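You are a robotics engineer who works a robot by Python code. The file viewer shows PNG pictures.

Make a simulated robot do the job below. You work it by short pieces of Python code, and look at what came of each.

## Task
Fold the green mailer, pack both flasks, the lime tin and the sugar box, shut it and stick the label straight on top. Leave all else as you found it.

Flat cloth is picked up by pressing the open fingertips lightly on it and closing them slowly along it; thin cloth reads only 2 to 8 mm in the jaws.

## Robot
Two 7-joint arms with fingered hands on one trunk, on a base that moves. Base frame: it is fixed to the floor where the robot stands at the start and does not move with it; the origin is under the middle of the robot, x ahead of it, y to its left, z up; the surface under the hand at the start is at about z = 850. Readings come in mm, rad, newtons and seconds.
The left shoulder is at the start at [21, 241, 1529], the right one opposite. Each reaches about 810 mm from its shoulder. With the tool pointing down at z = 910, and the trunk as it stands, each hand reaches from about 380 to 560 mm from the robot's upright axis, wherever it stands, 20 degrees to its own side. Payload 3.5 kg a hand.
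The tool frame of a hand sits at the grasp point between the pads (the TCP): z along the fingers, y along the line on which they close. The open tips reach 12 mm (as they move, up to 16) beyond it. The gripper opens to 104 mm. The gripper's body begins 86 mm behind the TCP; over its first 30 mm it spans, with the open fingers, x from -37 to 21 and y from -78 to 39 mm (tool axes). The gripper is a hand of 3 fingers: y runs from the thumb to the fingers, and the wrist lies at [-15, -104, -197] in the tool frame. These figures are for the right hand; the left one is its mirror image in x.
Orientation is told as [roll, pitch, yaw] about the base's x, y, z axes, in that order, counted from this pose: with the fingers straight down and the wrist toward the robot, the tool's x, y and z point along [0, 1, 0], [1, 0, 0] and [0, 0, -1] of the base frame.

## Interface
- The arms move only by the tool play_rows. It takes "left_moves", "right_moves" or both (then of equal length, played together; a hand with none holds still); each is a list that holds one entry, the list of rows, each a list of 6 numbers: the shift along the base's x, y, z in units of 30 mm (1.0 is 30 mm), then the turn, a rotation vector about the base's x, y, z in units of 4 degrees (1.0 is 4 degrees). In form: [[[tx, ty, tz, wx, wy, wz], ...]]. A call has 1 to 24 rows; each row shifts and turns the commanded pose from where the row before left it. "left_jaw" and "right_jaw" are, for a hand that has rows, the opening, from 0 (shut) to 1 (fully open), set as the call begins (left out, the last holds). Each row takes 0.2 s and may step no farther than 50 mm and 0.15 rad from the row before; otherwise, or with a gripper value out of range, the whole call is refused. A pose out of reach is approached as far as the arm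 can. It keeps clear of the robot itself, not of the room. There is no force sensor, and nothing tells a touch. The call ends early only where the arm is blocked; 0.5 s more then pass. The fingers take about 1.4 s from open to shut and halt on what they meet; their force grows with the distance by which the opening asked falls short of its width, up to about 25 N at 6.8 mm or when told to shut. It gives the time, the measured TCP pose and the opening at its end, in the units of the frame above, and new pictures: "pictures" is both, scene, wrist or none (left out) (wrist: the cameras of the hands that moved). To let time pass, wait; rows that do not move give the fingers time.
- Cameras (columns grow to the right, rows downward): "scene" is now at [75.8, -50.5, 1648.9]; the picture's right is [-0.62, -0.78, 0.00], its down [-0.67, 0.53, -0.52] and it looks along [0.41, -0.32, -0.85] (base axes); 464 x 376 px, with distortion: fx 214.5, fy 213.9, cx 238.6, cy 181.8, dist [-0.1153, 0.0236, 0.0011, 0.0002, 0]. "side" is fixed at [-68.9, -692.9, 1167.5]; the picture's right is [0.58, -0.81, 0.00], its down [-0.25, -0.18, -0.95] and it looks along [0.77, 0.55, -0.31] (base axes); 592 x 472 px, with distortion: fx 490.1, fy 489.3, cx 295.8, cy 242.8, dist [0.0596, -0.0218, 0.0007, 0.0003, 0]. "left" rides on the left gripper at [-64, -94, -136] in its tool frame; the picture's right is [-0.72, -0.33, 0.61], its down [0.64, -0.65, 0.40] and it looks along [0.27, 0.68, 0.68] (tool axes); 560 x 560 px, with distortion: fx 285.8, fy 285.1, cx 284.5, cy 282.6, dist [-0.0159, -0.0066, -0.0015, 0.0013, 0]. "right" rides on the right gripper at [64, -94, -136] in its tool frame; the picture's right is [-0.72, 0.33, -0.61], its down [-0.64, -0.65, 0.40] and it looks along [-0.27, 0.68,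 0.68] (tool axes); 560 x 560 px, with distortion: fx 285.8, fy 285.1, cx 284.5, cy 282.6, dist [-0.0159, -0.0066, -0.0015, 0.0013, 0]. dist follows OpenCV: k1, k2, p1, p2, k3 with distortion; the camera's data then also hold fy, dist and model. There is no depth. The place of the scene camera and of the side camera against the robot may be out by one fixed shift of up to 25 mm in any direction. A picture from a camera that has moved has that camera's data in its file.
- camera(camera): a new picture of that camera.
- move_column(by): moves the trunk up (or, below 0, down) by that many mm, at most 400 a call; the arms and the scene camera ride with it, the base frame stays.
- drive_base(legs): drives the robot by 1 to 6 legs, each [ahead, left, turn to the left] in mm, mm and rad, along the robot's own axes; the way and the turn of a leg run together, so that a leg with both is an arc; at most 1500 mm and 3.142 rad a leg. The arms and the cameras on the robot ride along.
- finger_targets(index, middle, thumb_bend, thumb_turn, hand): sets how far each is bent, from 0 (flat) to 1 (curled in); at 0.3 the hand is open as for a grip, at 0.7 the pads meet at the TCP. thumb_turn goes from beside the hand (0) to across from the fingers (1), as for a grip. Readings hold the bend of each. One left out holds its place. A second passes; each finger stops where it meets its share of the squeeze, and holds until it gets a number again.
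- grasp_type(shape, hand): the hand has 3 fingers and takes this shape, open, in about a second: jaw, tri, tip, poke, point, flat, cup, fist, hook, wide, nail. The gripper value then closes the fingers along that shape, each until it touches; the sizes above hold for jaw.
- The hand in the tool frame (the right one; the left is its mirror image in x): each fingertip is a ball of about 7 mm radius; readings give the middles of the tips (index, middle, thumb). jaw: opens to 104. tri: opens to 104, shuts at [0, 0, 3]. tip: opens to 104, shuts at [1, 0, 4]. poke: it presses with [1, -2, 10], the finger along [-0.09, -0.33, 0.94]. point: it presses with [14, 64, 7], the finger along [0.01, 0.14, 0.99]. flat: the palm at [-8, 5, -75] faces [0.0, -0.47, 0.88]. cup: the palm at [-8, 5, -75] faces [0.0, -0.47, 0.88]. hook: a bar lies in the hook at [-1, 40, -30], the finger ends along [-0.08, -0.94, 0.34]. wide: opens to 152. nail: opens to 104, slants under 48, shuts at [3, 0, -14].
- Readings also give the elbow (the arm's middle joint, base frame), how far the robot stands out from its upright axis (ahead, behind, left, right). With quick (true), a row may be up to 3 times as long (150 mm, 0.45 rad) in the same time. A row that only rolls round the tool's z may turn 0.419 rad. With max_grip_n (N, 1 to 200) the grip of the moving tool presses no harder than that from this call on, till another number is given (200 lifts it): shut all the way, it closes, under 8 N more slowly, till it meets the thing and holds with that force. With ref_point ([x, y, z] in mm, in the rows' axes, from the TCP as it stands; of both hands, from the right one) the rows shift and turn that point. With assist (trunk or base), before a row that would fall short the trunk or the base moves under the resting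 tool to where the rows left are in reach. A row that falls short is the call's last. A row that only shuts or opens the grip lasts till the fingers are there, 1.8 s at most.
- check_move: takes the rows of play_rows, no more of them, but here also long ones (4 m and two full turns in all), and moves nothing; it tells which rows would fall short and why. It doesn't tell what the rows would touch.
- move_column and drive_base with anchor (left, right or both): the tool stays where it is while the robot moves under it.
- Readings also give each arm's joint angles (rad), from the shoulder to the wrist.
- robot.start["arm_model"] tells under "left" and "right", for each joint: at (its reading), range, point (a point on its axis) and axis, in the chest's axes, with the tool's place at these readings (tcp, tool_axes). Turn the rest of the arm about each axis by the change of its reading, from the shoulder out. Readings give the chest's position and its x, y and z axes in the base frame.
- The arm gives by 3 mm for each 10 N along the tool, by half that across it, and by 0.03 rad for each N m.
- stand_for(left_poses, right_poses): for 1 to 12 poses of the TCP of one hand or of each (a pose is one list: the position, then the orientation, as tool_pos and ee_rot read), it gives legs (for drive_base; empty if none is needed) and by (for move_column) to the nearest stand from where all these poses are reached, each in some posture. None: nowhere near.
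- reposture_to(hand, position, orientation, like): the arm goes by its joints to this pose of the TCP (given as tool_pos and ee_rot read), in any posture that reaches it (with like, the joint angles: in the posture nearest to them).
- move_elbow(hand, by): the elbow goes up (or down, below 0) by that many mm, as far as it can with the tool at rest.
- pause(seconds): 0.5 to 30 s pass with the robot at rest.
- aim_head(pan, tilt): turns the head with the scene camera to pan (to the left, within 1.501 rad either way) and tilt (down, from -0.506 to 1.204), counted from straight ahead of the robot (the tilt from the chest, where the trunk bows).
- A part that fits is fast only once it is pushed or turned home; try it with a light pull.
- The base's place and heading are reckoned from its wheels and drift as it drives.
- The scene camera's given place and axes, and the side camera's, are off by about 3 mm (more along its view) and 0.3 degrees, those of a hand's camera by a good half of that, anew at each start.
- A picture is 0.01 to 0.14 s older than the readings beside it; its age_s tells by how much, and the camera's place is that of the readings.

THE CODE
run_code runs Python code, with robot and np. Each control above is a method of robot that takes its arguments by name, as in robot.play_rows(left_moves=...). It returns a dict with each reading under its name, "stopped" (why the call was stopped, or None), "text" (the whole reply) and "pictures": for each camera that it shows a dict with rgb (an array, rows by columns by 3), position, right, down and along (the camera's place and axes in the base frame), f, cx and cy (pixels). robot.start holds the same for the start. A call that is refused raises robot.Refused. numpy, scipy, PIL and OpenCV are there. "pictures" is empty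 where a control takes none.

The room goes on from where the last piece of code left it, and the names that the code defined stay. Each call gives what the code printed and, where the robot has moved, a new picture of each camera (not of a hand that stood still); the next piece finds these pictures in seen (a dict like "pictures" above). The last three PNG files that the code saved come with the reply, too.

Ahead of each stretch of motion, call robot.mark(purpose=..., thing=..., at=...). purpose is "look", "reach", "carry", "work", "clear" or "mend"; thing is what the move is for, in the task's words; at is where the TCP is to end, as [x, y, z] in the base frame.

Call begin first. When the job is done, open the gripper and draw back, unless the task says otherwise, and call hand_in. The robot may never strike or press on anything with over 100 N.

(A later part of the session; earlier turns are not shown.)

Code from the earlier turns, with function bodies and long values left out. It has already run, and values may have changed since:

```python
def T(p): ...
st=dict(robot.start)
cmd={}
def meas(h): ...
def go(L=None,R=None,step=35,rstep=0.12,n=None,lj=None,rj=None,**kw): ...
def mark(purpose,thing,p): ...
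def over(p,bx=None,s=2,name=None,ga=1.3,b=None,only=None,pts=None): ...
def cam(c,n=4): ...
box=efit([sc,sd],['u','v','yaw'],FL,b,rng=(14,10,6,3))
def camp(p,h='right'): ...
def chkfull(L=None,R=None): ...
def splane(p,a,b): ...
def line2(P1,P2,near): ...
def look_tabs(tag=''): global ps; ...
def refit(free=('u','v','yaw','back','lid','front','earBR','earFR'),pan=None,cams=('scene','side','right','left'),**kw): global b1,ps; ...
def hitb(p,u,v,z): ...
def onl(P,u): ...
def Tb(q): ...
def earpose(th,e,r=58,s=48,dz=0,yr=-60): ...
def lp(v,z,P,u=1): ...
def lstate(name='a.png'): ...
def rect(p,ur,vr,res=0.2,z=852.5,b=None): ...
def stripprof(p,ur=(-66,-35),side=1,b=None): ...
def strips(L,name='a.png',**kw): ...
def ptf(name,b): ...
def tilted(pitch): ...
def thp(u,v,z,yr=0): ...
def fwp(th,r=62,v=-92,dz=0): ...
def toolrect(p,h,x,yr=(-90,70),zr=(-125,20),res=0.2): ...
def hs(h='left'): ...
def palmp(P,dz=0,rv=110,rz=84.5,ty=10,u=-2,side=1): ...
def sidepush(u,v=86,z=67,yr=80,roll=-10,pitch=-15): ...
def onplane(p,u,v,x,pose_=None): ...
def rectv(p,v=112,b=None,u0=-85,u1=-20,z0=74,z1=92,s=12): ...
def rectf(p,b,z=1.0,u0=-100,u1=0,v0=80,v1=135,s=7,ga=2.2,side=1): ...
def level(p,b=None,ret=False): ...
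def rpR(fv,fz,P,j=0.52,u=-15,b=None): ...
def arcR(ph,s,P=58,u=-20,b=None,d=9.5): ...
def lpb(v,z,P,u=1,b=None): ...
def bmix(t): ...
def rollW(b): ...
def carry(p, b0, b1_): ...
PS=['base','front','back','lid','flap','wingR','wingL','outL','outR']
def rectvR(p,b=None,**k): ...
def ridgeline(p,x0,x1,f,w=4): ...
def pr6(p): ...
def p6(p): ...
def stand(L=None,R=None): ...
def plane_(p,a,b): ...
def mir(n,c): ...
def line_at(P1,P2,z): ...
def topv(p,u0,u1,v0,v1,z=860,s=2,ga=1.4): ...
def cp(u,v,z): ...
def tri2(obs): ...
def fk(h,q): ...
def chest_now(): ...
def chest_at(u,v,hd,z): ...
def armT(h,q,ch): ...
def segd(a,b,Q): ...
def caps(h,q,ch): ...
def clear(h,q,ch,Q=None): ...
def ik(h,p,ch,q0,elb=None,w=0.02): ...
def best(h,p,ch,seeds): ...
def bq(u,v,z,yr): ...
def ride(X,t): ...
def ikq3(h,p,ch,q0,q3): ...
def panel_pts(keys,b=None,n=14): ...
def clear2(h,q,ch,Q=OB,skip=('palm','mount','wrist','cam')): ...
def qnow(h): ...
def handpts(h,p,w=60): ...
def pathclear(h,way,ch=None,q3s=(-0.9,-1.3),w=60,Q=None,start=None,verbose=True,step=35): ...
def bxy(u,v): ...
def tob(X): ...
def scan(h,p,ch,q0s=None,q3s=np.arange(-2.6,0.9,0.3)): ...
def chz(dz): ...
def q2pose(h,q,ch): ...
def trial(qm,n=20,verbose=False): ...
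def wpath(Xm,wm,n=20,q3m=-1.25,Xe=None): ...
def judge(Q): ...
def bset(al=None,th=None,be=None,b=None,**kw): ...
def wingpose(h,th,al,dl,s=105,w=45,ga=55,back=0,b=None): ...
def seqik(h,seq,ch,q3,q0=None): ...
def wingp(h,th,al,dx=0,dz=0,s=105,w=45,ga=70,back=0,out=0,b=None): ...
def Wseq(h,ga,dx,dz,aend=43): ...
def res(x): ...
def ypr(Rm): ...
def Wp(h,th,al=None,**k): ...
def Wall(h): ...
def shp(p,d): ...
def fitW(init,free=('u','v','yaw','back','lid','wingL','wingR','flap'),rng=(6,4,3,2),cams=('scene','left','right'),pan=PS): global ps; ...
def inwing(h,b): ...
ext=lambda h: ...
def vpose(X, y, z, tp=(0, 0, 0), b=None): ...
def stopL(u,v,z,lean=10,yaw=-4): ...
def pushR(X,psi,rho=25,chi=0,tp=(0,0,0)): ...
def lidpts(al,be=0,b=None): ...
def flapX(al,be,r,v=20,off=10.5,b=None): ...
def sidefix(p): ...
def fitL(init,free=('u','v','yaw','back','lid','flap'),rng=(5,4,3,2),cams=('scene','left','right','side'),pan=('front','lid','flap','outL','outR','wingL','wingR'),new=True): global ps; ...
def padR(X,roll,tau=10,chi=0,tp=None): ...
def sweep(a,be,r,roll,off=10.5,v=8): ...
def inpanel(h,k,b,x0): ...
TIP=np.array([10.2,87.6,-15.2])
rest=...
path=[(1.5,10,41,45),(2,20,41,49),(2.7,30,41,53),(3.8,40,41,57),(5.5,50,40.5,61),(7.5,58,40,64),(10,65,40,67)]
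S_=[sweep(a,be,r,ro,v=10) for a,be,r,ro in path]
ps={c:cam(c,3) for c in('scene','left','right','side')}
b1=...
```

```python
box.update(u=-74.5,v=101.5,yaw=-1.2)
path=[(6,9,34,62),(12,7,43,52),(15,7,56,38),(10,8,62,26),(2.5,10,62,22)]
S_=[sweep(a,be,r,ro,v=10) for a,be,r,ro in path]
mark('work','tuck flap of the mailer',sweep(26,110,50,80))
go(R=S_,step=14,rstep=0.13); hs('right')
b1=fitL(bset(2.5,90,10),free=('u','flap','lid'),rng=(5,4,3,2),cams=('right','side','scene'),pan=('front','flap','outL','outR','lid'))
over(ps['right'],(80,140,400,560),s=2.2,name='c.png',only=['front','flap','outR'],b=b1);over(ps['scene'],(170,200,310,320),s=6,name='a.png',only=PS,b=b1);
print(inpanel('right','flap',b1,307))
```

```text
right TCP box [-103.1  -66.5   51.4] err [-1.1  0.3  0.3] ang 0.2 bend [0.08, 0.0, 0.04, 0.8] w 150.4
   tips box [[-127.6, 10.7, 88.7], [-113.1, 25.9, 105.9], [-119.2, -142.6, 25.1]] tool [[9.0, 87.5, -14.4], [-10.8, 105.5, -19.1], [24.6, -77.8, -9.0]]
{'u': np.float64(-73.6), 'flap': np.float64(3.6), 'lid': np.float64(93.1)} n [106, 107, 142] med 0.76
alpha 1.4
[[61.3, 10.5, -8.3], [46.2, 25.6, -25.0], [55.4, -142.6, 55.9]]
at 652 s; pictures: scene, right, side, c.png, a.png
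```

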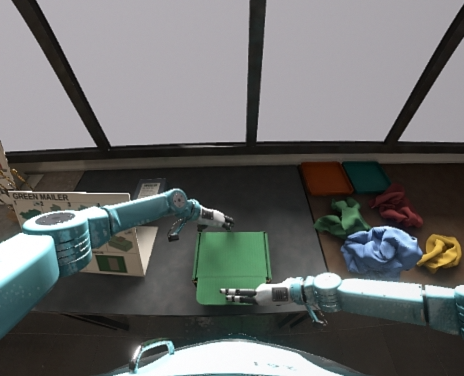

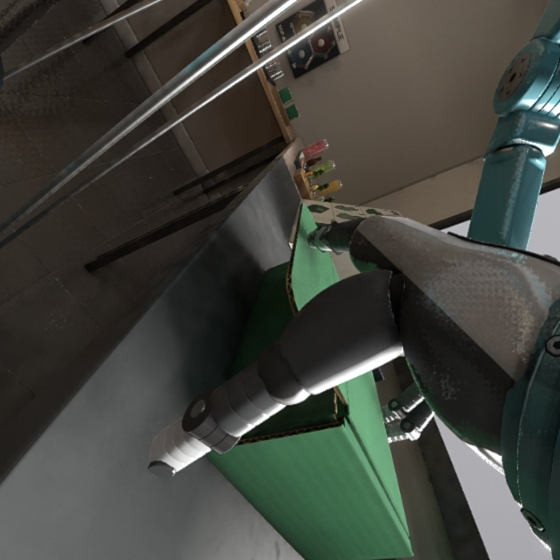

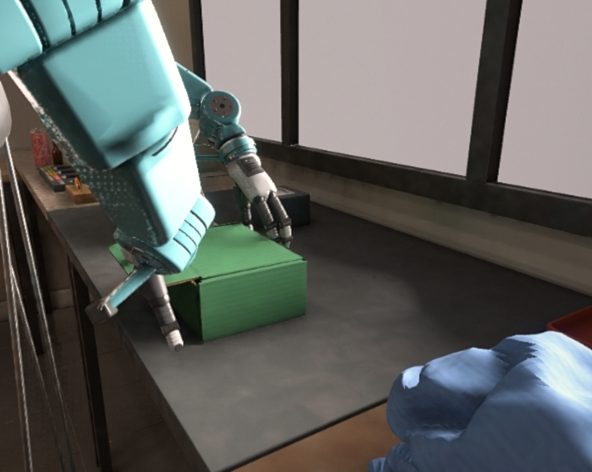

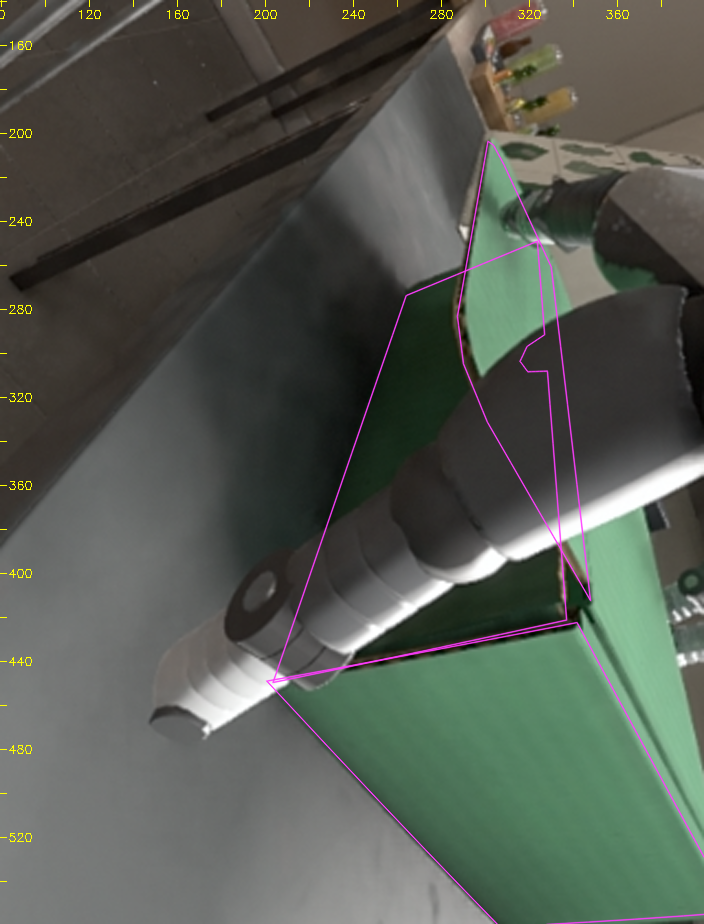

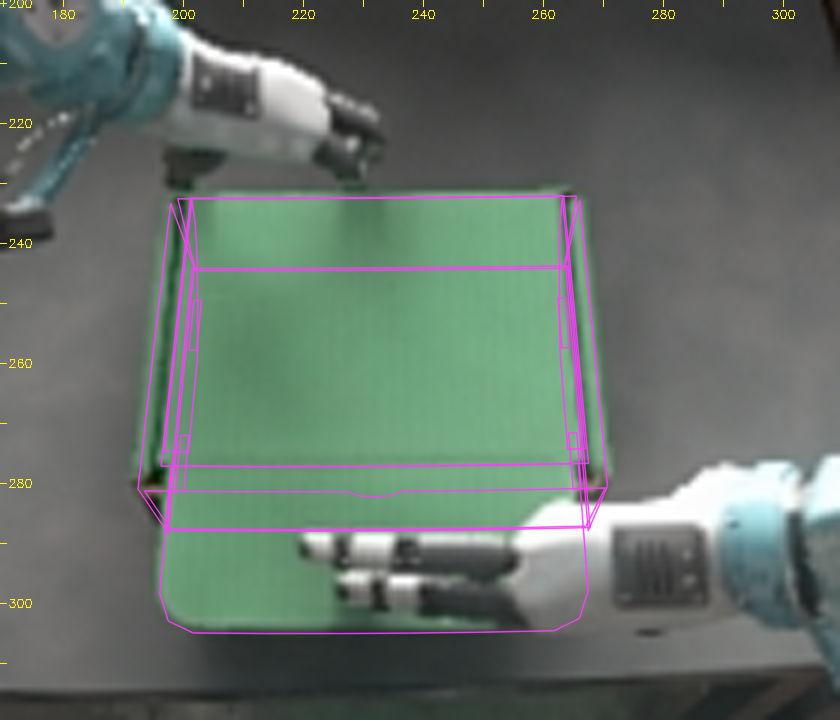

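```python
box.update(u=-74)
TIP=np.array([9.0,87.5,-14.4])
def sweep2(a,be,r,roll,tau=16,chi=-8,off=9.0,v=9): return padR(flapX(a,be,r,v=v,off=off)+[1.0,0,0],roll,tau=tau,chi=chi)
path=[(1.5,15,61,25,12,-3),(2,27,61,33,15,-6),(3.5,40,60.5,44,16,-9),(5,50,60,53,16,-10),(7.5,62,60,62,16,-10)]
rest=[(11,71,59.5,68,16,-10),(16,79,59,72,16,-8),(23,87,58.5,74,15,-5),(31,96,58,76,14,-2),(36,106,57,78,12,0),(37,115,56,80,12,0)]
def info(p):
    f=lambda x: np.round(tob(T(p[0]+p[1]@np.array(x)))-[0,0,851.5]).tolist()
    return 'tip',f(TIP),'mid',f([-10.8,105.5,-19.1]),'thumb',f([24.6,-77.8,-9]),'thenar',f([5,-50,-80]),'cam',f([69,-99,-143]),'wr',f([-15,-104,-197])
S_=[sweep2(*a) for a in path]
for a in path+rest: print(a[:2],*info(sweep2(*a)))
print(chkfull(R=S_+[sweep2(*a) for a in rest]))
```

```text
(1.5, 15) tip [-127.0, 9.0, 77.0] mid [-114.0, 26.0, 94.0] thumb [-112.0, -149.0, 28.0] thenar [-127.0, -141.0, 105.0] cam [-202.0, -209.0, 122.0] wr [-146.0, -224.0, 204.0]
(2, 27) tip [-125.0, 9.0, 67.0] mid [-114.0, 28.0, 84.0] thumb [-100.0, -151.0, 32.0] thenar [-126.0, -138.0, 105.0] cam [-201.0, -207.0, 116.0] wr [-158.0, -215.0, 205.0]
(3.5, 40) tip [-119.0, 9.0, 60.0] mid [-113.0, 29.0, 77.0] thumb [-84.0, -152.0, 38.0] thenar [-124.0, -137.0, 104.0] cam [-198.0, -207.0, 104.0] wr [-173.0, -210.0, 200.0]
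(5, 50) tip [-114.0, 9.0, 56.0] mid [-110.0, 29.0, 75.0] thumb [-74.0, -152.0, 42.0] thenar [-124.0, -136.0, 101.0] cam [-196.0, -207.0, 90.0] wr [-186.0, -209.0, 190.0]
(7.5, 62) tip [-106.0, 9.0, 55.0] mid [-106.0, 29.0, 74.0] thumb [-65.0, -152.0, 48.0] thenar [-123.0, -136.0, 98.0] cam [-193.0, -207.0, 76.0] wr [-199.0, -209.0, 176.0]
(11, 71) tip [-100.0, 9.0, 61.0] mid [-101.0, 29.0, 80.0] thumb [-58.0, -152.0, 58.0] thenar [-122.0, -136.0, 102.0] cam [-189.0, -207.0, 72.0] wr [-205.0, -209.0, 171.0]
(16, 79) tip [-94.0, 9.0, 72.0] mid [-97.0, 28.0, 91.0] thumb [-54.0, -152.0, 67.0] thenar [-120.0, -137.0, 107.0] cam [-186.0, -206.0, 70.0] wr [-209.0, -211.0, 168.0]
(23, 87) tip [-87.0, 9.0, 90.0] mid [-90.0, 27.0, 110.0] thumb [-46.0, -151.0, 76.0] thenar [-114.0, -139.0, 115.0] cam [-178.0, -206.0, 73.0] wr [-204.0, -216.0, 169.0]
(31, 96) tip [-76.0, 9.0, 108.0] mid [-80.0, 26.0, 129.0] thumb [-35.0, -150.0, 87.0] thenar [-103.0, -140.0, 124.0] cam [-166.0, -205.0, 76.0] wr [-195.0, -220.0, 171.0]
(36, 106) tip [-64.0, 9.0, 117.0] mid [-70.0, 25.0, 139.0] thumb [-18.0, -148.0, 92.0] thenar [-88.0, -141.0, 126.0] cam [-147.0, -206.0, 74.0] wr [-179.0, -225.0, 166.0]
(37, 115) tip [-55.0, 9.0, 117.0] mid [-61.0, 25.0, 138.0] thumb [-8.0, -148.0, 93.0] thenar [-79.0, -141.0, 125.0] cam [-136.0, -206.0, 71.0] wr [-172.0, -225.0, 162.0]
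every row is in reach
at 652 s; pictures: scene, side
```

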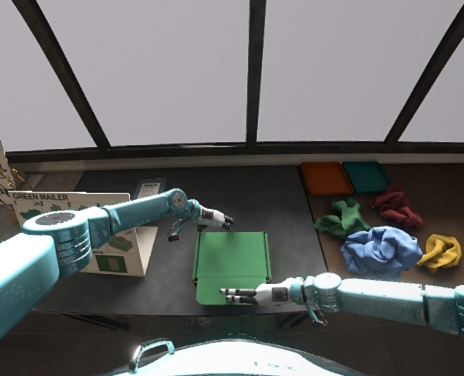

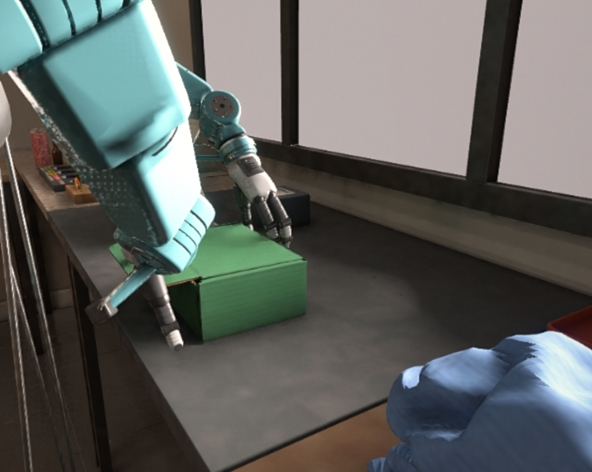

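```python
go(R=S_,step=8,rstep=0.09); hs('right')
b1=fitL(bset(7,90,56),free=('u','flap','lid'),rng=(8,6,4,3,2),cams=('right','side','scene'),pan=('front','flap','outL','outR','lid'))
over(ps['right'],(80,140,400,560),s=2.2,name='c.png',only=['front','flap','outR','lid'],b=b1);over(ps['scene'],(170,200,310,320),s=6,name='a.png',only=PS,b=b1)
print(inpanel('right','flap',b1,307))
```

```text
right TCP box [-70.7 -67.2  62.3] err [-4.2  3.4  1.6] ang 1.7 bend [0.04, 0.0, 0.04, 0.8] w 155.1
   tips box [[-115.6, 15.0, 61.5], [-111.8, 31.2, 77.7], [-67.6, -148.0, 48.1]] tool [[7.8, 91.6, -18.0], [-10.8, 105.5, -19.1], [24.6, -77.8, -9.0]]
{'u': np.float64(-69.1), 'flap': np.float64(38.7), 'lid': np.float64(90.2)} n [127, 112, 173] med 0.75
alpha 4.3
[[61.4, 14.7, -6.8], [49.1, 30.9, -18.0], [29.5, -148.2, 31.7]]
at 654 s; pictures: scene, right, side, c.png, a.png
```

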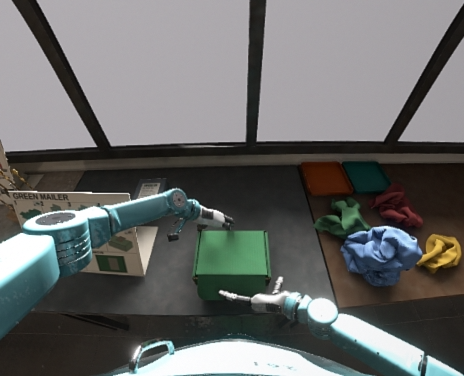

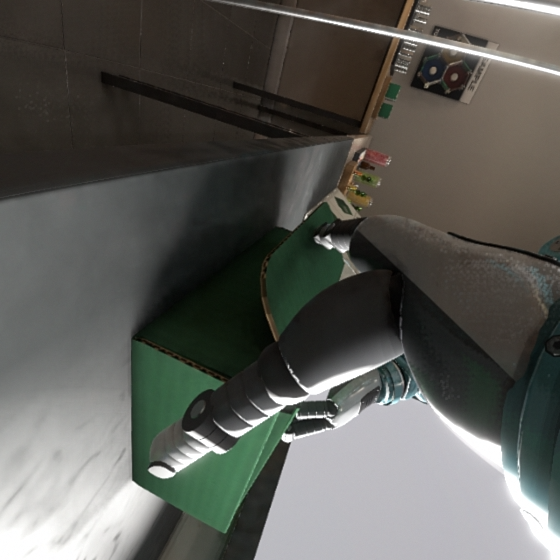

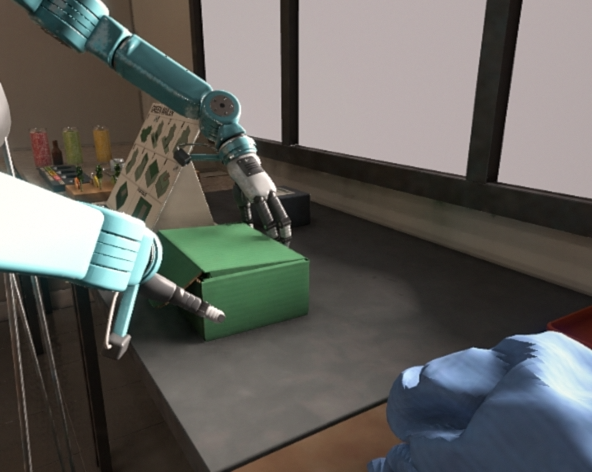

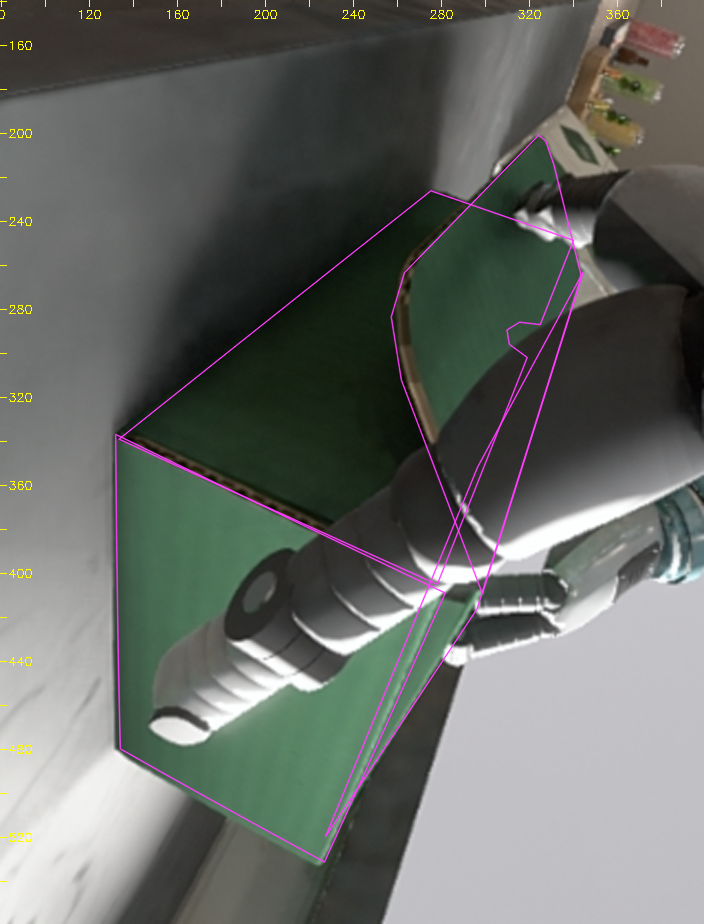

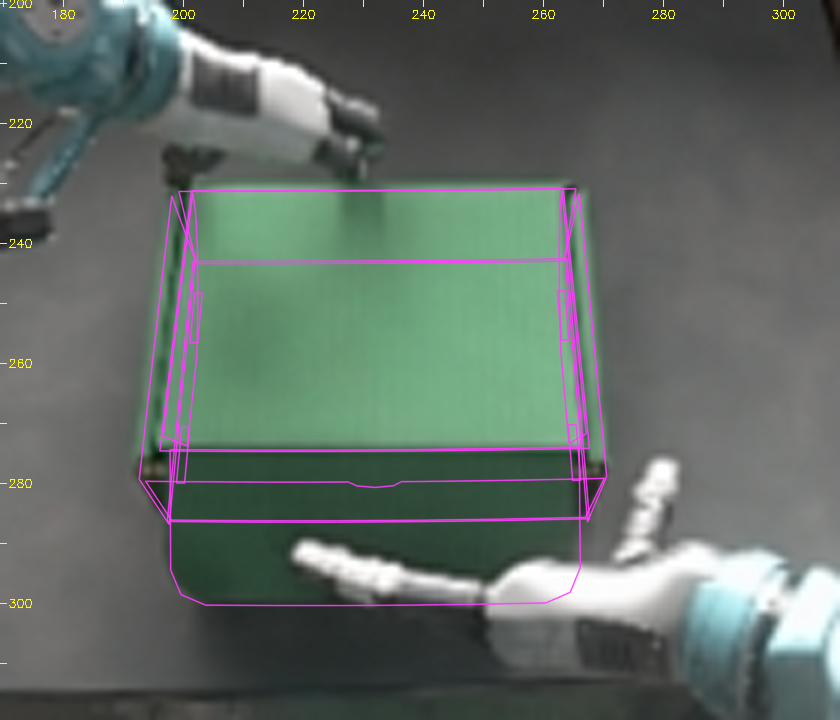

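```python
hs('left'); box.update(u=-69.3)
def ltip(): p=meas('left'); return T(p[0]+p[1]@np.array(st['left_fingertips'][0]))[0]
lt0=ltip(); u0=box['u']
def sweep3(a,be,r,roll,tau=16,chi=-8,give=12,du=0): 
    return padR(flapX(a,be,r,v=8,off=8.0-give)+[du,0,0],roll,tau=tau,chi=chi)
print(np.round(T(sweep3(4.3,39,61,62,16,-10,give=11.5)[0])-T(cmd['right'][0]),1))
S_=[sweep3(5.5,50,61,64,16,-10,12.5,1),sweep3(8,61,60.5,67,16,-10,13.5,2),sweep3(12,71,60,71,16,-10,14.5,3)]
go(R=S_,step=7,rstep=0.09); hs('right'); hs('left'); print(ltip()-lt0)
b1=fitL(bset(12,90,70,b=dict(box,u=u0+ltip()-lt0)),free=('u','flap','lid'),rng=(8,6,4,3,2),cams=('right','side','scene'),pan=('front','flap','outL','outR','lid'))
over(ps['right'],(80,140,400,560),s=2.2,name='c.png',only=['front','flap','outR','lid'],b=b1);over(ps['side'],(100,160,340,370),s=4,name='b.png',only=PS,b=b1)
print(inpanel('right','flap',b1,307))
```

```text
left TCP box [101.9  63.6  65.6] err [-0.5  2.2  2.1] ang 0.3 bend [0.38, 0.38, 0.37, 0.99] w 85.1
   tips box [[99.3, 15.5, 60.5], [116.7, 16.1, 63.8], [101.3, 112.2, 63.2]] tool [[-6.6, 47.9, 4.0], [11.1, 48.4, 3.7], [2.3, -48.5, 2.9]]
[-3.4 -0.8 -2.6]
right TCP box [-51.2 -69.9  66.2] err [-4.2  1.7 -1.1] ang 1.1 bend [0.03, 0.0, 0.04, 0.8] w 155.2
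   tips box [[-95.9, 11.7, 54.5], [-93.7, 28.9, 73.7], [-46.1, -150.8, 53.5]] tool [[10.8, 91.4, -18.1], [-10.8, 105.5, -19.1], [24.6, -77.8, -9.0]]
left TCP box [101.1  63.   63.6] err [3.4 1.6 0.1] ang 0.1 bend [0.38, 0.38, 0.39, 0.98] w 80.8
   tips box [[99.8, 13.3, 59.8], [116.2, 15.5, 61.8], [97.9, 112.1, 60.8]] tool [[-5.5, 49.4, 2.8], [11.1, 48.4, 3.7], [-0.1, -49.2, 2.9]]
5.1915988892669525
{'u': np.float64(-60.7), 'flap': np.float64(53.0), 'lid': np.float64(88.7)} n [80, 115, 195] med 0.75
alpha 5.8
[[55.9, 11.4, -1.3], [40.3, 28.5, -12.7], [23.1, -151.1, 36.1]]
at 656 s; pictures: scene, right, left, side, c.png, b.png
```

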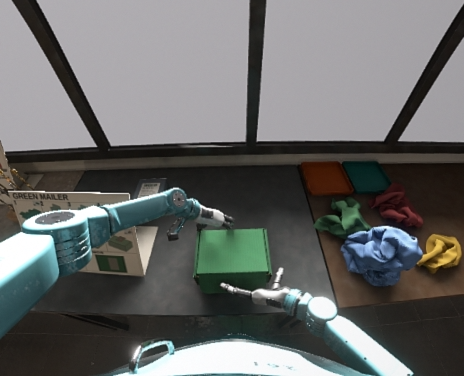

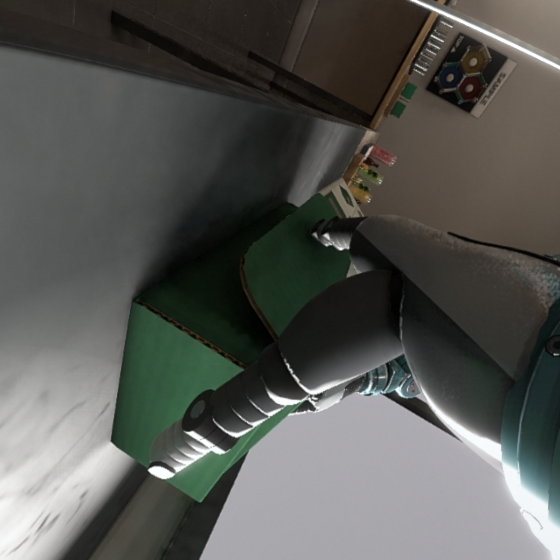

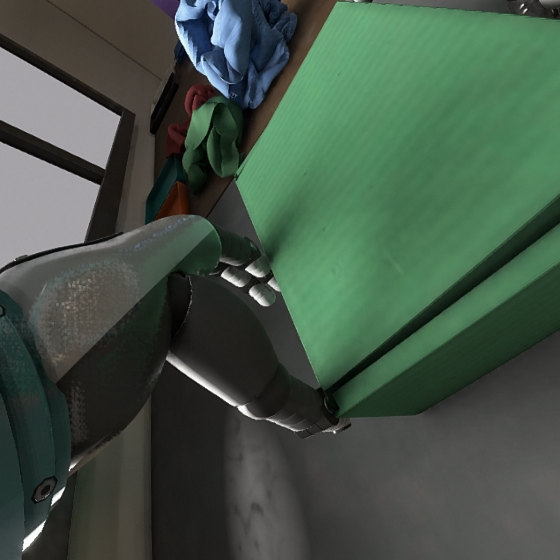

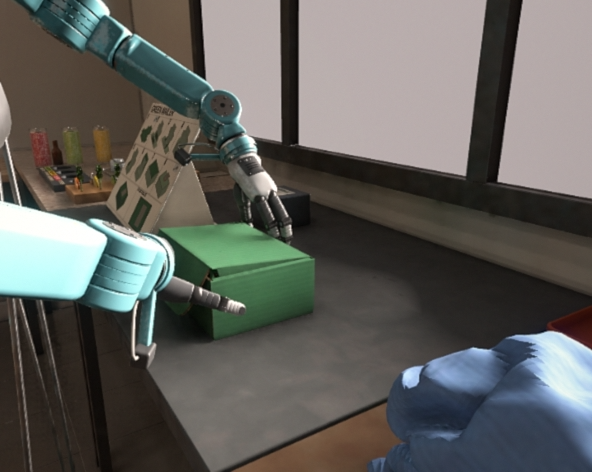

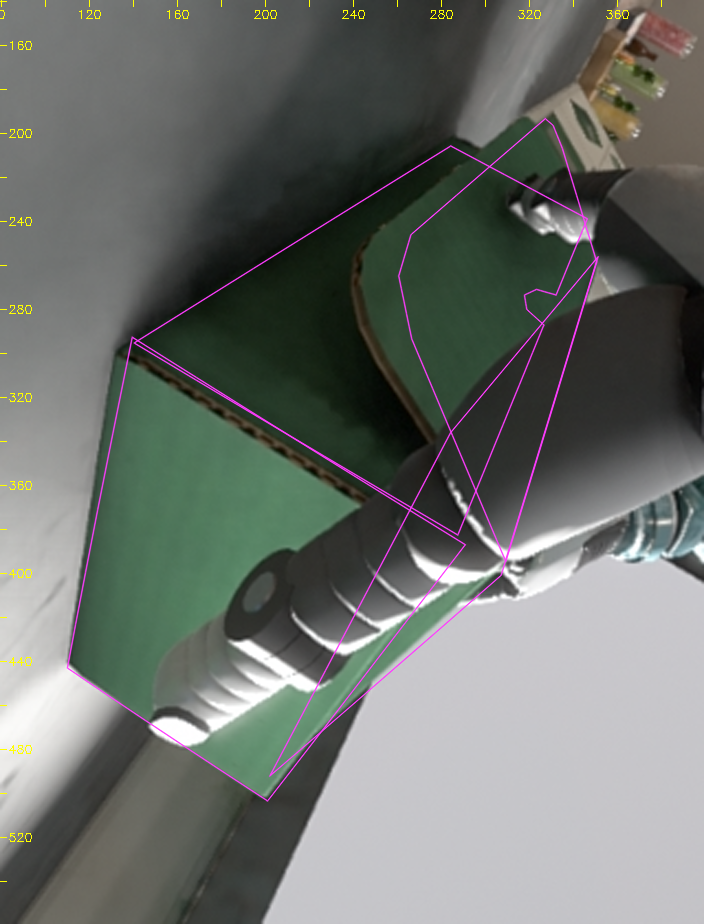

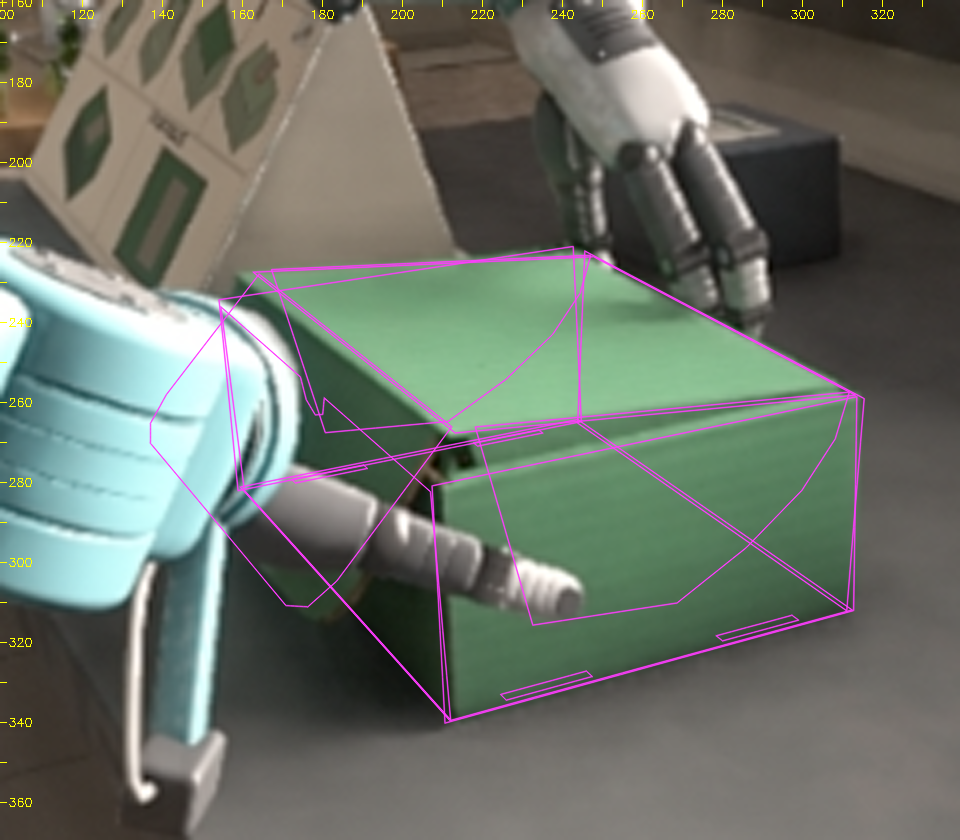

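```python
b1=fitL(bset(8,90,64,b=dict(box,u=-61,yaw=1,back=88)),free=('u','v','yaw','flap','lid','back'),rng=(8,6,4,3,2),cams=('right','side','scene','left'),pan=('front','flap','outL','outR','lid'),new=False)
over(ps['right'],(80,140,400,560),s=2.2,name='c.png',only=['front','flap','outR','lid'],b=b1);over(ps['scene'],(170,200,310,320),s=6,name='a.png',only=PS,b=b1);over(ps['left'],s=1.6,name='b.png',only=PS,b=b1)
print(inpanel('right','flap',b1,307),inpanel('left','back',b1,76.7))
```

```text
{'u': np.float64(-64.4), 'v': np.float64(99.7), 'yaw': np.float64(0.1), 'flap': np.float64(60.0), 'lid': np.float64(88.0), 'back': np.float64(86.4)} n [123, 107, 182, 68] med 0.72
alpha 5.6
[[52.0, 15.5, -4.3], [34.9, 32.6, -13.4], [26.2, -148.1, 34.0]] [[60.9, 12.8, -15.7], [64.0, 14.6, -32.0], [62.1, 111.5, -15.9]]
at 656 s; pictures: c.png, a.png, b.png
```

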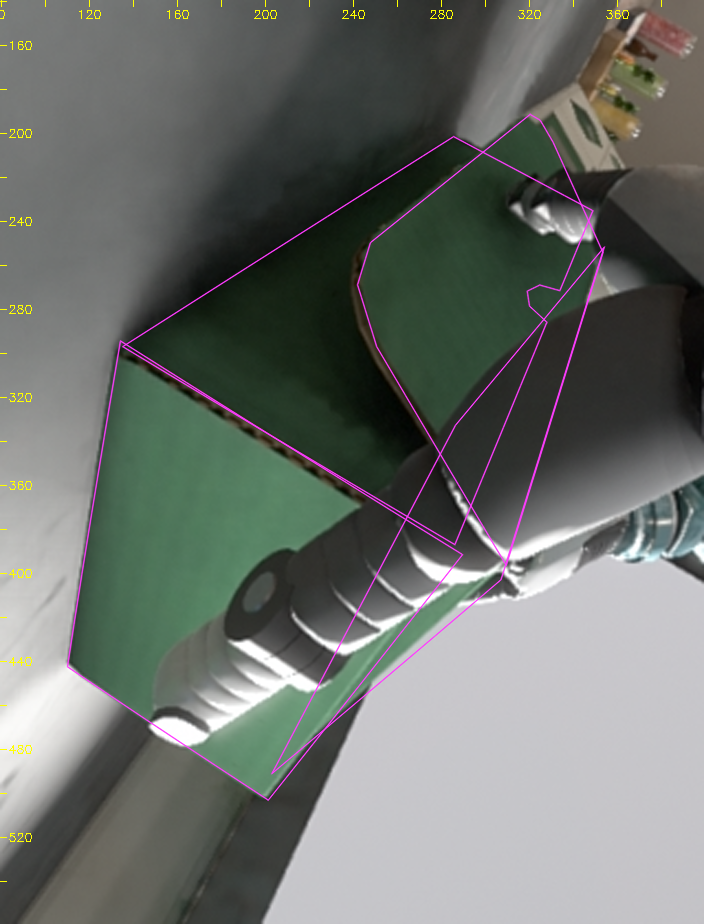

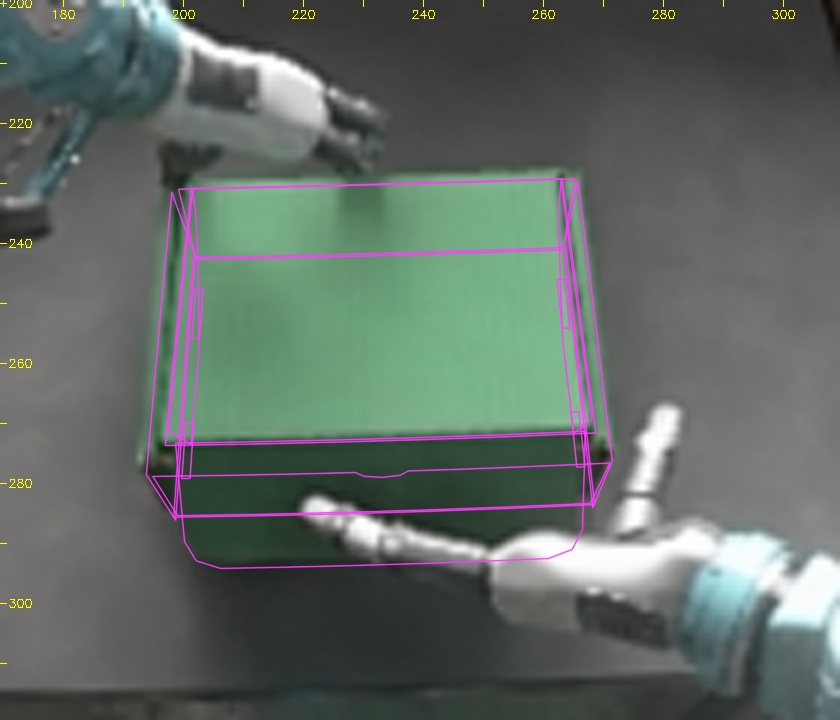

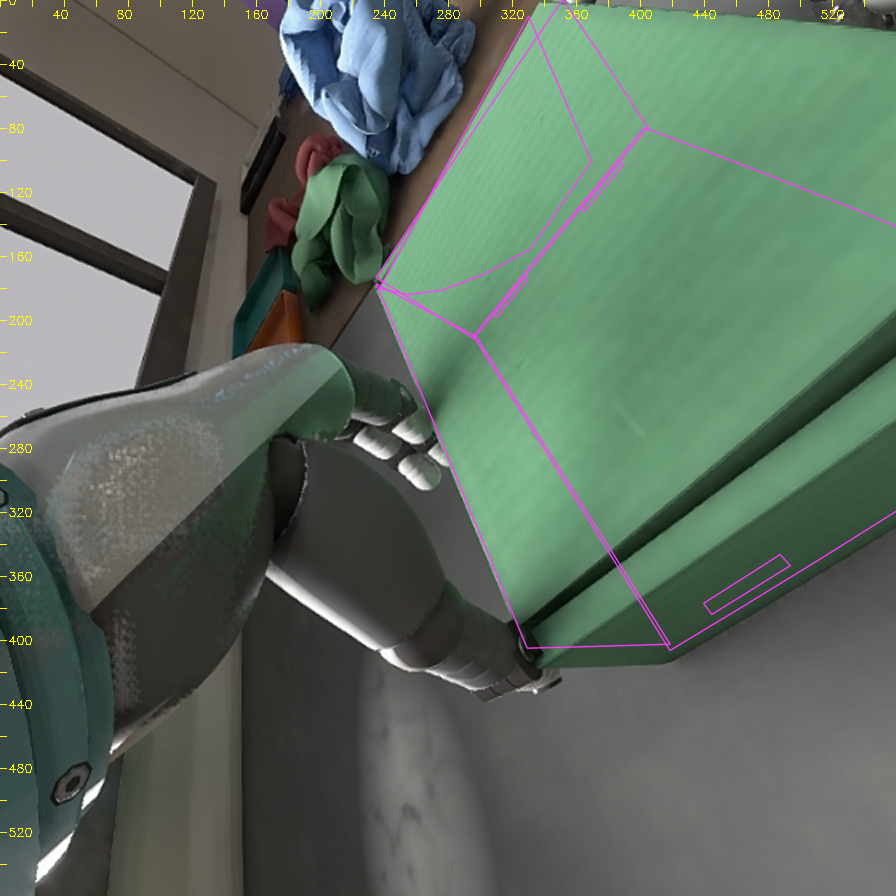

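```python
box.update(u=-64.4,v=100.3,yaw=0.1,back=86.4)
def sweep3(a,be,r,roll,tau=16,chi=-8,give=8,du=0,v=13): 
    return padR(flapX(a,be,r,v=v,off=7.0-give)+[du,0,0],roll,tau=tau,chi=chi)
print(np.round(T(sweep3(6.5,63,55,71,16,-10,8)[0])-T(cmd['right'][0]),1))
S_=[sweep3(10.5,70,55,73,16,-10),sweep3(16,77,55,75,16,-8),sweep3(23,85,55,76,15,-5),sweep3(31,94,55,77,14,-2)]
print([np.round(tob(T(p[0]+p[1]@TIP))-[0,0,851.5],1).tolist() for p in [cmd['right']]+S_])
lt0=ltip();u0=box['u']
go(R=S_,step=9,rstep=0.09); hs('right'); hs('left'); print(ltip()-lt0)
b1=fitL(bset(30,90,94,b=dict(box,u=u0+ltip()-lt0)),free=('u','v','yaw','flap','lid'),rng=(8,6,4,3,2),cams=('right','side','scene','left'),pan=('front','flap','outL','outR','lid'))
over(ps['right'],(80,140,400,560),s=2.2,name='c.png',only=['front','flap','outR','lid'],b=b1);over(ps['side'],(100,160,340,370),s=4,name='b.png',only=PS,b=b1)
print(inpanel('right','flap',b1,307))
```

```text
[-4.3  2.7 -5.8]
[[-89.9, 11.3, 55.9], [-91.9, 13.1, 59.0], [-87.4, 13.2, 72.4], [-80.4, 13.2, 89.2], [-70.0, 13.2, 107.5]]
right TCP box [-32.3 -66.6 111.6] err [0.7 1.2 0.6] ang 0.4 bend [0.08, 0.0, 0.04, 0.8] w 150.9
   tips box [[-69.5, 14.0, 107.6], [-74.2, 31.2, 128.6], [-26.8, -145.0, 88.2]] tool [[9.2, 87.2, -14.1], [-10.8, 105.5, -19.1], [24.6, -77.8, -9.0]]
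left TCP box [94.3 61.4 63.6] err [0.2 1.1 0.1] ang 0.2 bend [0.38, 0.38, 0.38, 0.99] w 84.1
   tips box [[91.7, 11.8, 58.9], [108.4, 13.7, 61.9], [92.2, 110.6, 60.7]] tool [[-5.9, 49.4, 3.7], [11.1, 48.4, 3.7], [-0.1, -49.2, 2.9]]
-3.5136020050565904
{'u': np.float64(-63.6), 'v': np.float64(100.1), 'yaw': np.float64(0.5), 'flap': np.float64(93.9), 'lid': np.float64(62.8)} n [115, 92, 145, 30] med 0.72
alpha 30.8
[[54.3, 14.4, 0.7], [37.7, 31.7, -12.9], [53.2, -144.8, 46.7]]
at 658 s; pictures: scene, right, left, side, c.png, b.png
```

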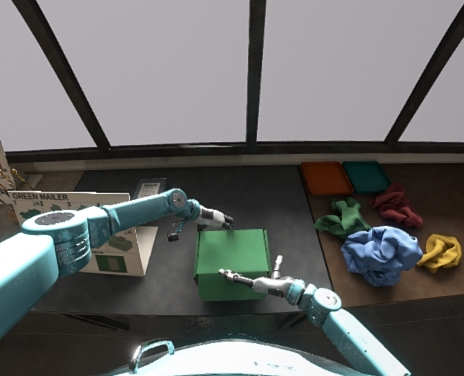

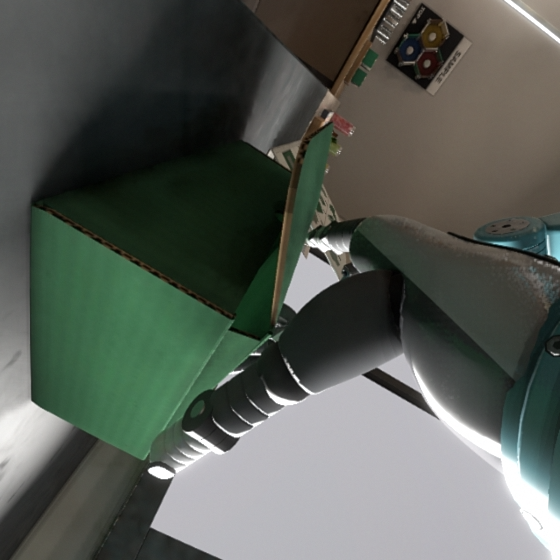

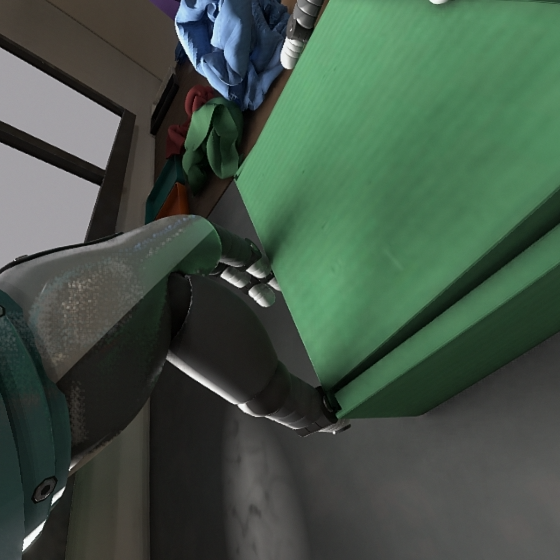

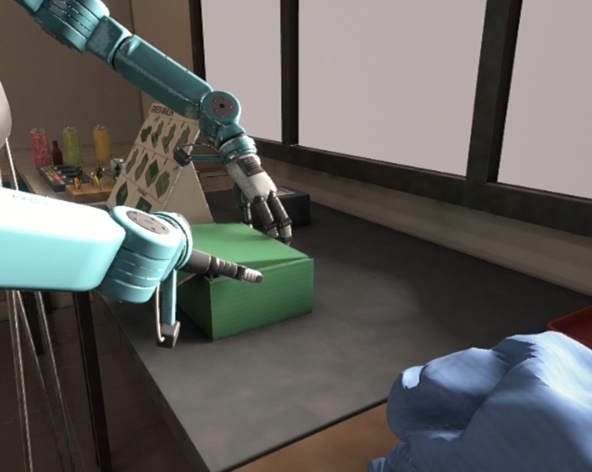

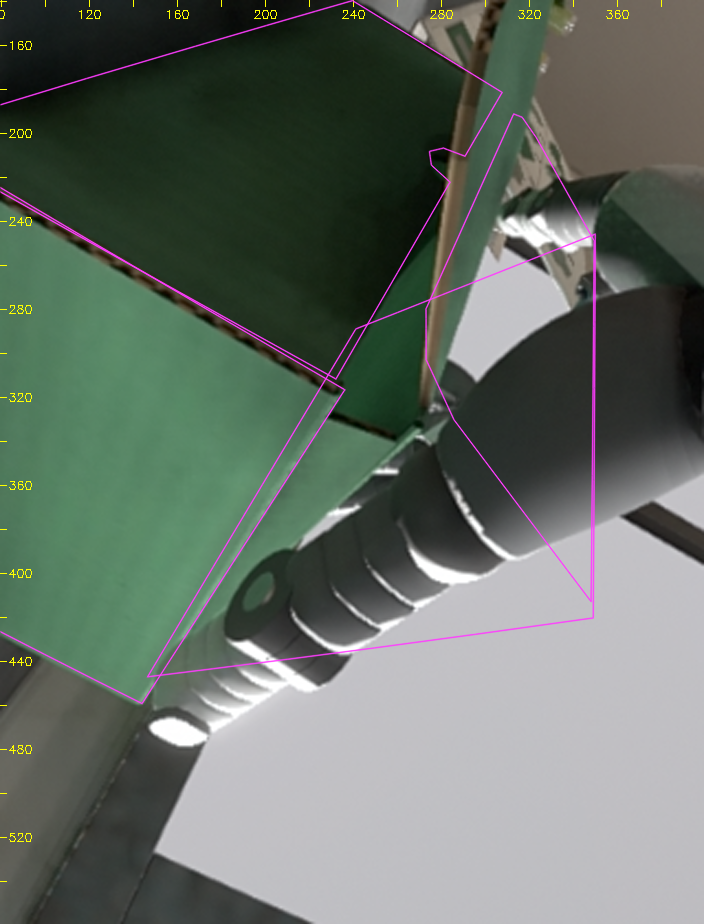

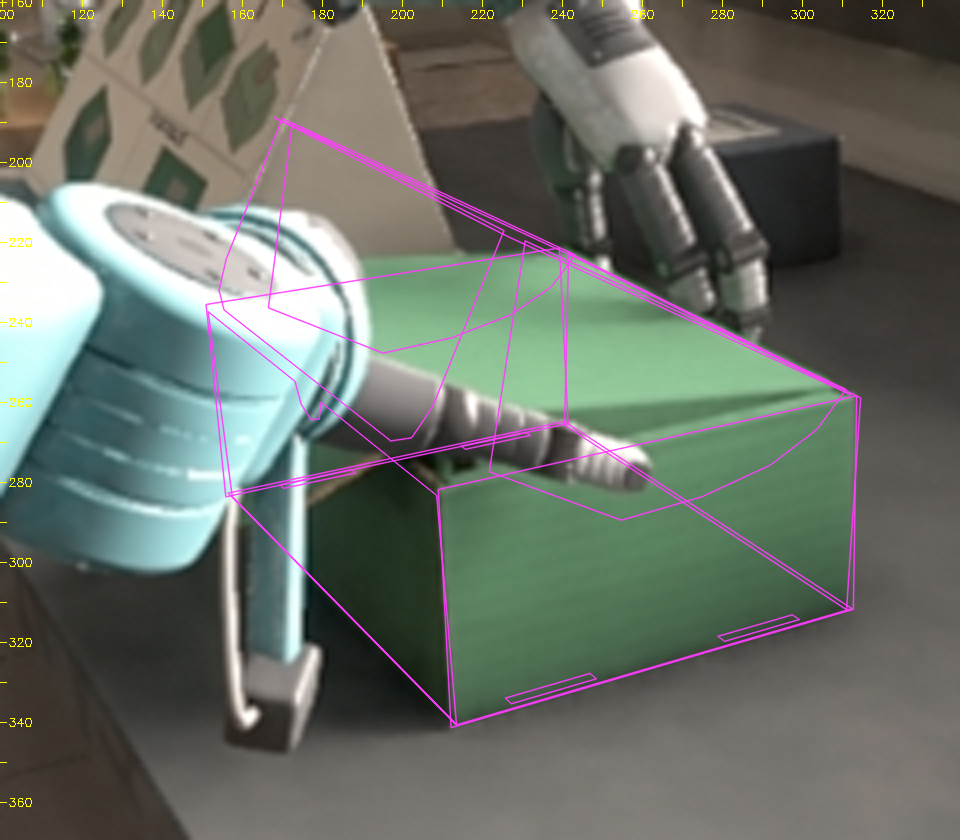

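```python
b1=fitL(bset(7.5,90,25,b=dict(box,u=-63.6,yaw=0.5)),free=('u','v','yaw','flap','lid','back'),rng=(8,6,4,3,2),cams=('right','side','scene','left'),pan=('front','flap','outL','outR','lid'),new=False)
over(ps['right'],(80,80,400,500),s=2.2,name='c.png',only=['front','flap','outR','lid'],b=b1);over(ps['scene'],(170,200,310,320),s=6,name='a.png',only=PS,b=b1)
print(inpanel('right','flap',b1,307))
```

```text
{'u': np.float64(-63.5), 'v': np.float64(100.1), 'yaw': np.float64(0.4), 'flap': np.float64(29.8), 'lid': np.float64(85.0), 'back': np.float64(87.2)} n [191, 96, 150, 42] med 0.69
alpha 7.8
[[-0.6, 14.4, -8.5], [-4.1, 31.6, -29.7], [-31.8, -144.8, 25.5]]
at 658 s; pictures: c.png, a.png
```

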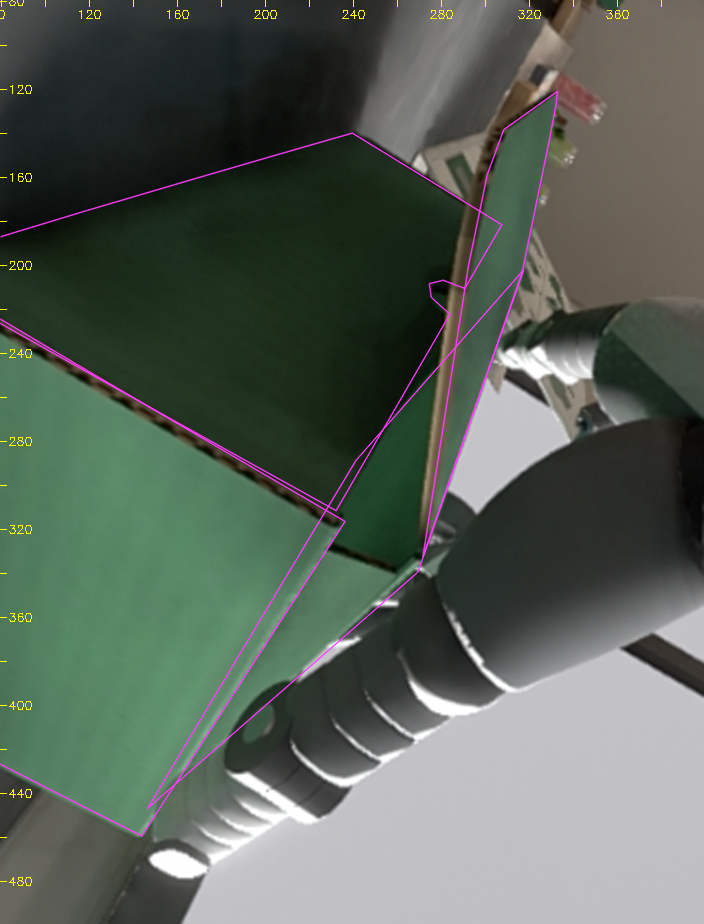

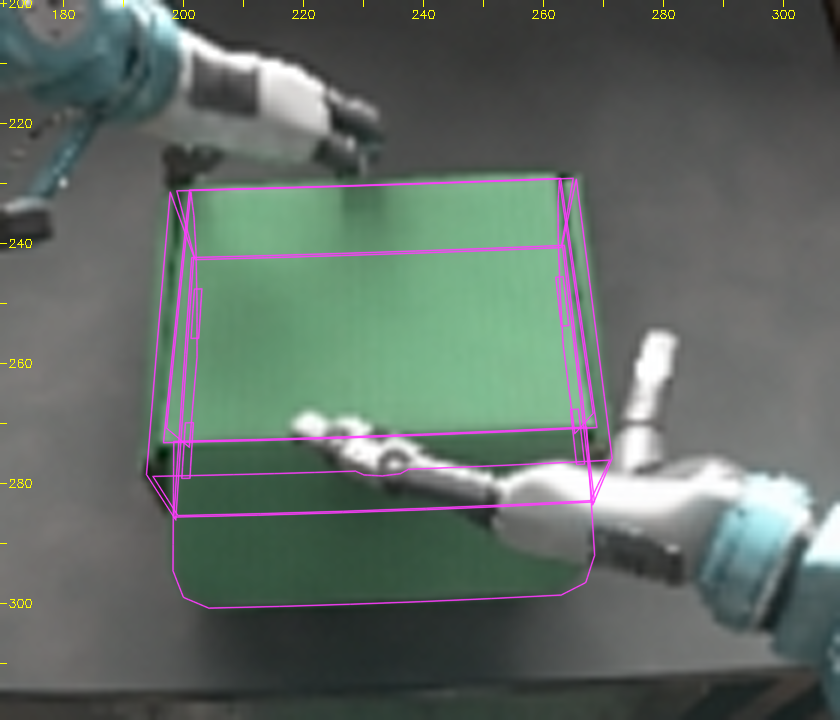

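```python
box.update(u=-63.5,v=100.3,yaw=0.4,back=87.0)
TIP=np.array([9.2,87.2,-14.1]); MID=np.array([-10.8,105.5,-19.1])
def fk_(a,be,r,lead,tau=16,chi=-4,give=0,tp=None,v=None,du=0):
    tp=MID if tp is None else tp
    return padR(flapX(a,be,r,v=(30 if tp is MID else 13) if v is None else v,off=8.5-give)+[du,0,0],be-a+lead,tau=tau,chi=chi,tp=tp)
S_=[fk_(10,34,22,35,tp=TIP),fk_(13,38,48,20,tp=TIP),fk_(15,41,69,10,tp=TIP)]
for p in S_: print(*info(p))
mark('mend','tuck flap of the mailer',fk_(36,104,60,-30))
go(R=S_,step=16,rstep=0.13); hs('right')
b1=fitL(bset(15,90,41),free=('u','flap','lid','back'),rng=(8,6,4,3,2),cams=('right','side','scene','left'),pan=('front','flap','outL','outR','lid'))
over(ps['right'],(160,120,400,420),s=3.2,name='c.png',only=['front','flap','outR','lid'],b=b1);over(ps['scene'],(170,200,310,320),s=6,name='a.png',only=PS,b=b1)
print(inpanel('right','flap',b1,307))
```

```text
tip [-90.0, 13.0, 104.0] mid [-88.0, 31.0, 125.0] thumb [-58.0, -148.0, 80.0] thenar [-113.0, -134.0, 135.0] cam [-188.0, -200.0, 110.0] wr [-188.0, -210.0, 210.0]
tip [-112.0, 13.0, 100.0] mid [-105.0, 31.0, 120.0] thumb [-87.0, -148.0, 69.0] thenar [-127.0, -134.0, 136.0] cam [-205.0, -200.0, 130.0] wr [-182.0, -210.0, 227.0]
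tip [-129.0, 13.0, 95.0] mid [-119.0, 31.0, 114.0] thumb [-109.0, -148.0, 61.0] thenar [-139.0, -134.0, 133.0] cam [-217.0, -200.0, 139.0] wr [-179.0, -210.0, 231.0]
right TCP box [-98.2 -66.7  78.6] err [0.1 1.5 0.3] ang 0.4 bend [0.08, 0.0, 0.04, 0.8] w 150.9
   tips box [[-129.7, 14.7, 95.7], [-118.8, 32.8, 114.5], [-109.5, -146.1, 60.8]] tool [[10.2, 87.2, -14.1], [-10.8, 105.5, -19.1], [24.6, -77.8, -9.0]]
{'u': np.float64(-67.4), 'flap': np.float64(23.6), 'lid': np.float64(84.6), 'back': np.float64(83.8)} n [80, 104, 145, 24] med 0.79
alpha 11.6
[[65.8, 14.4, -0.5], [51.2, 32.5, -16.7], [53.4, -146.2, 38.2]]
at 660 s; pictures: scene, right, side, c.png, a.png
```

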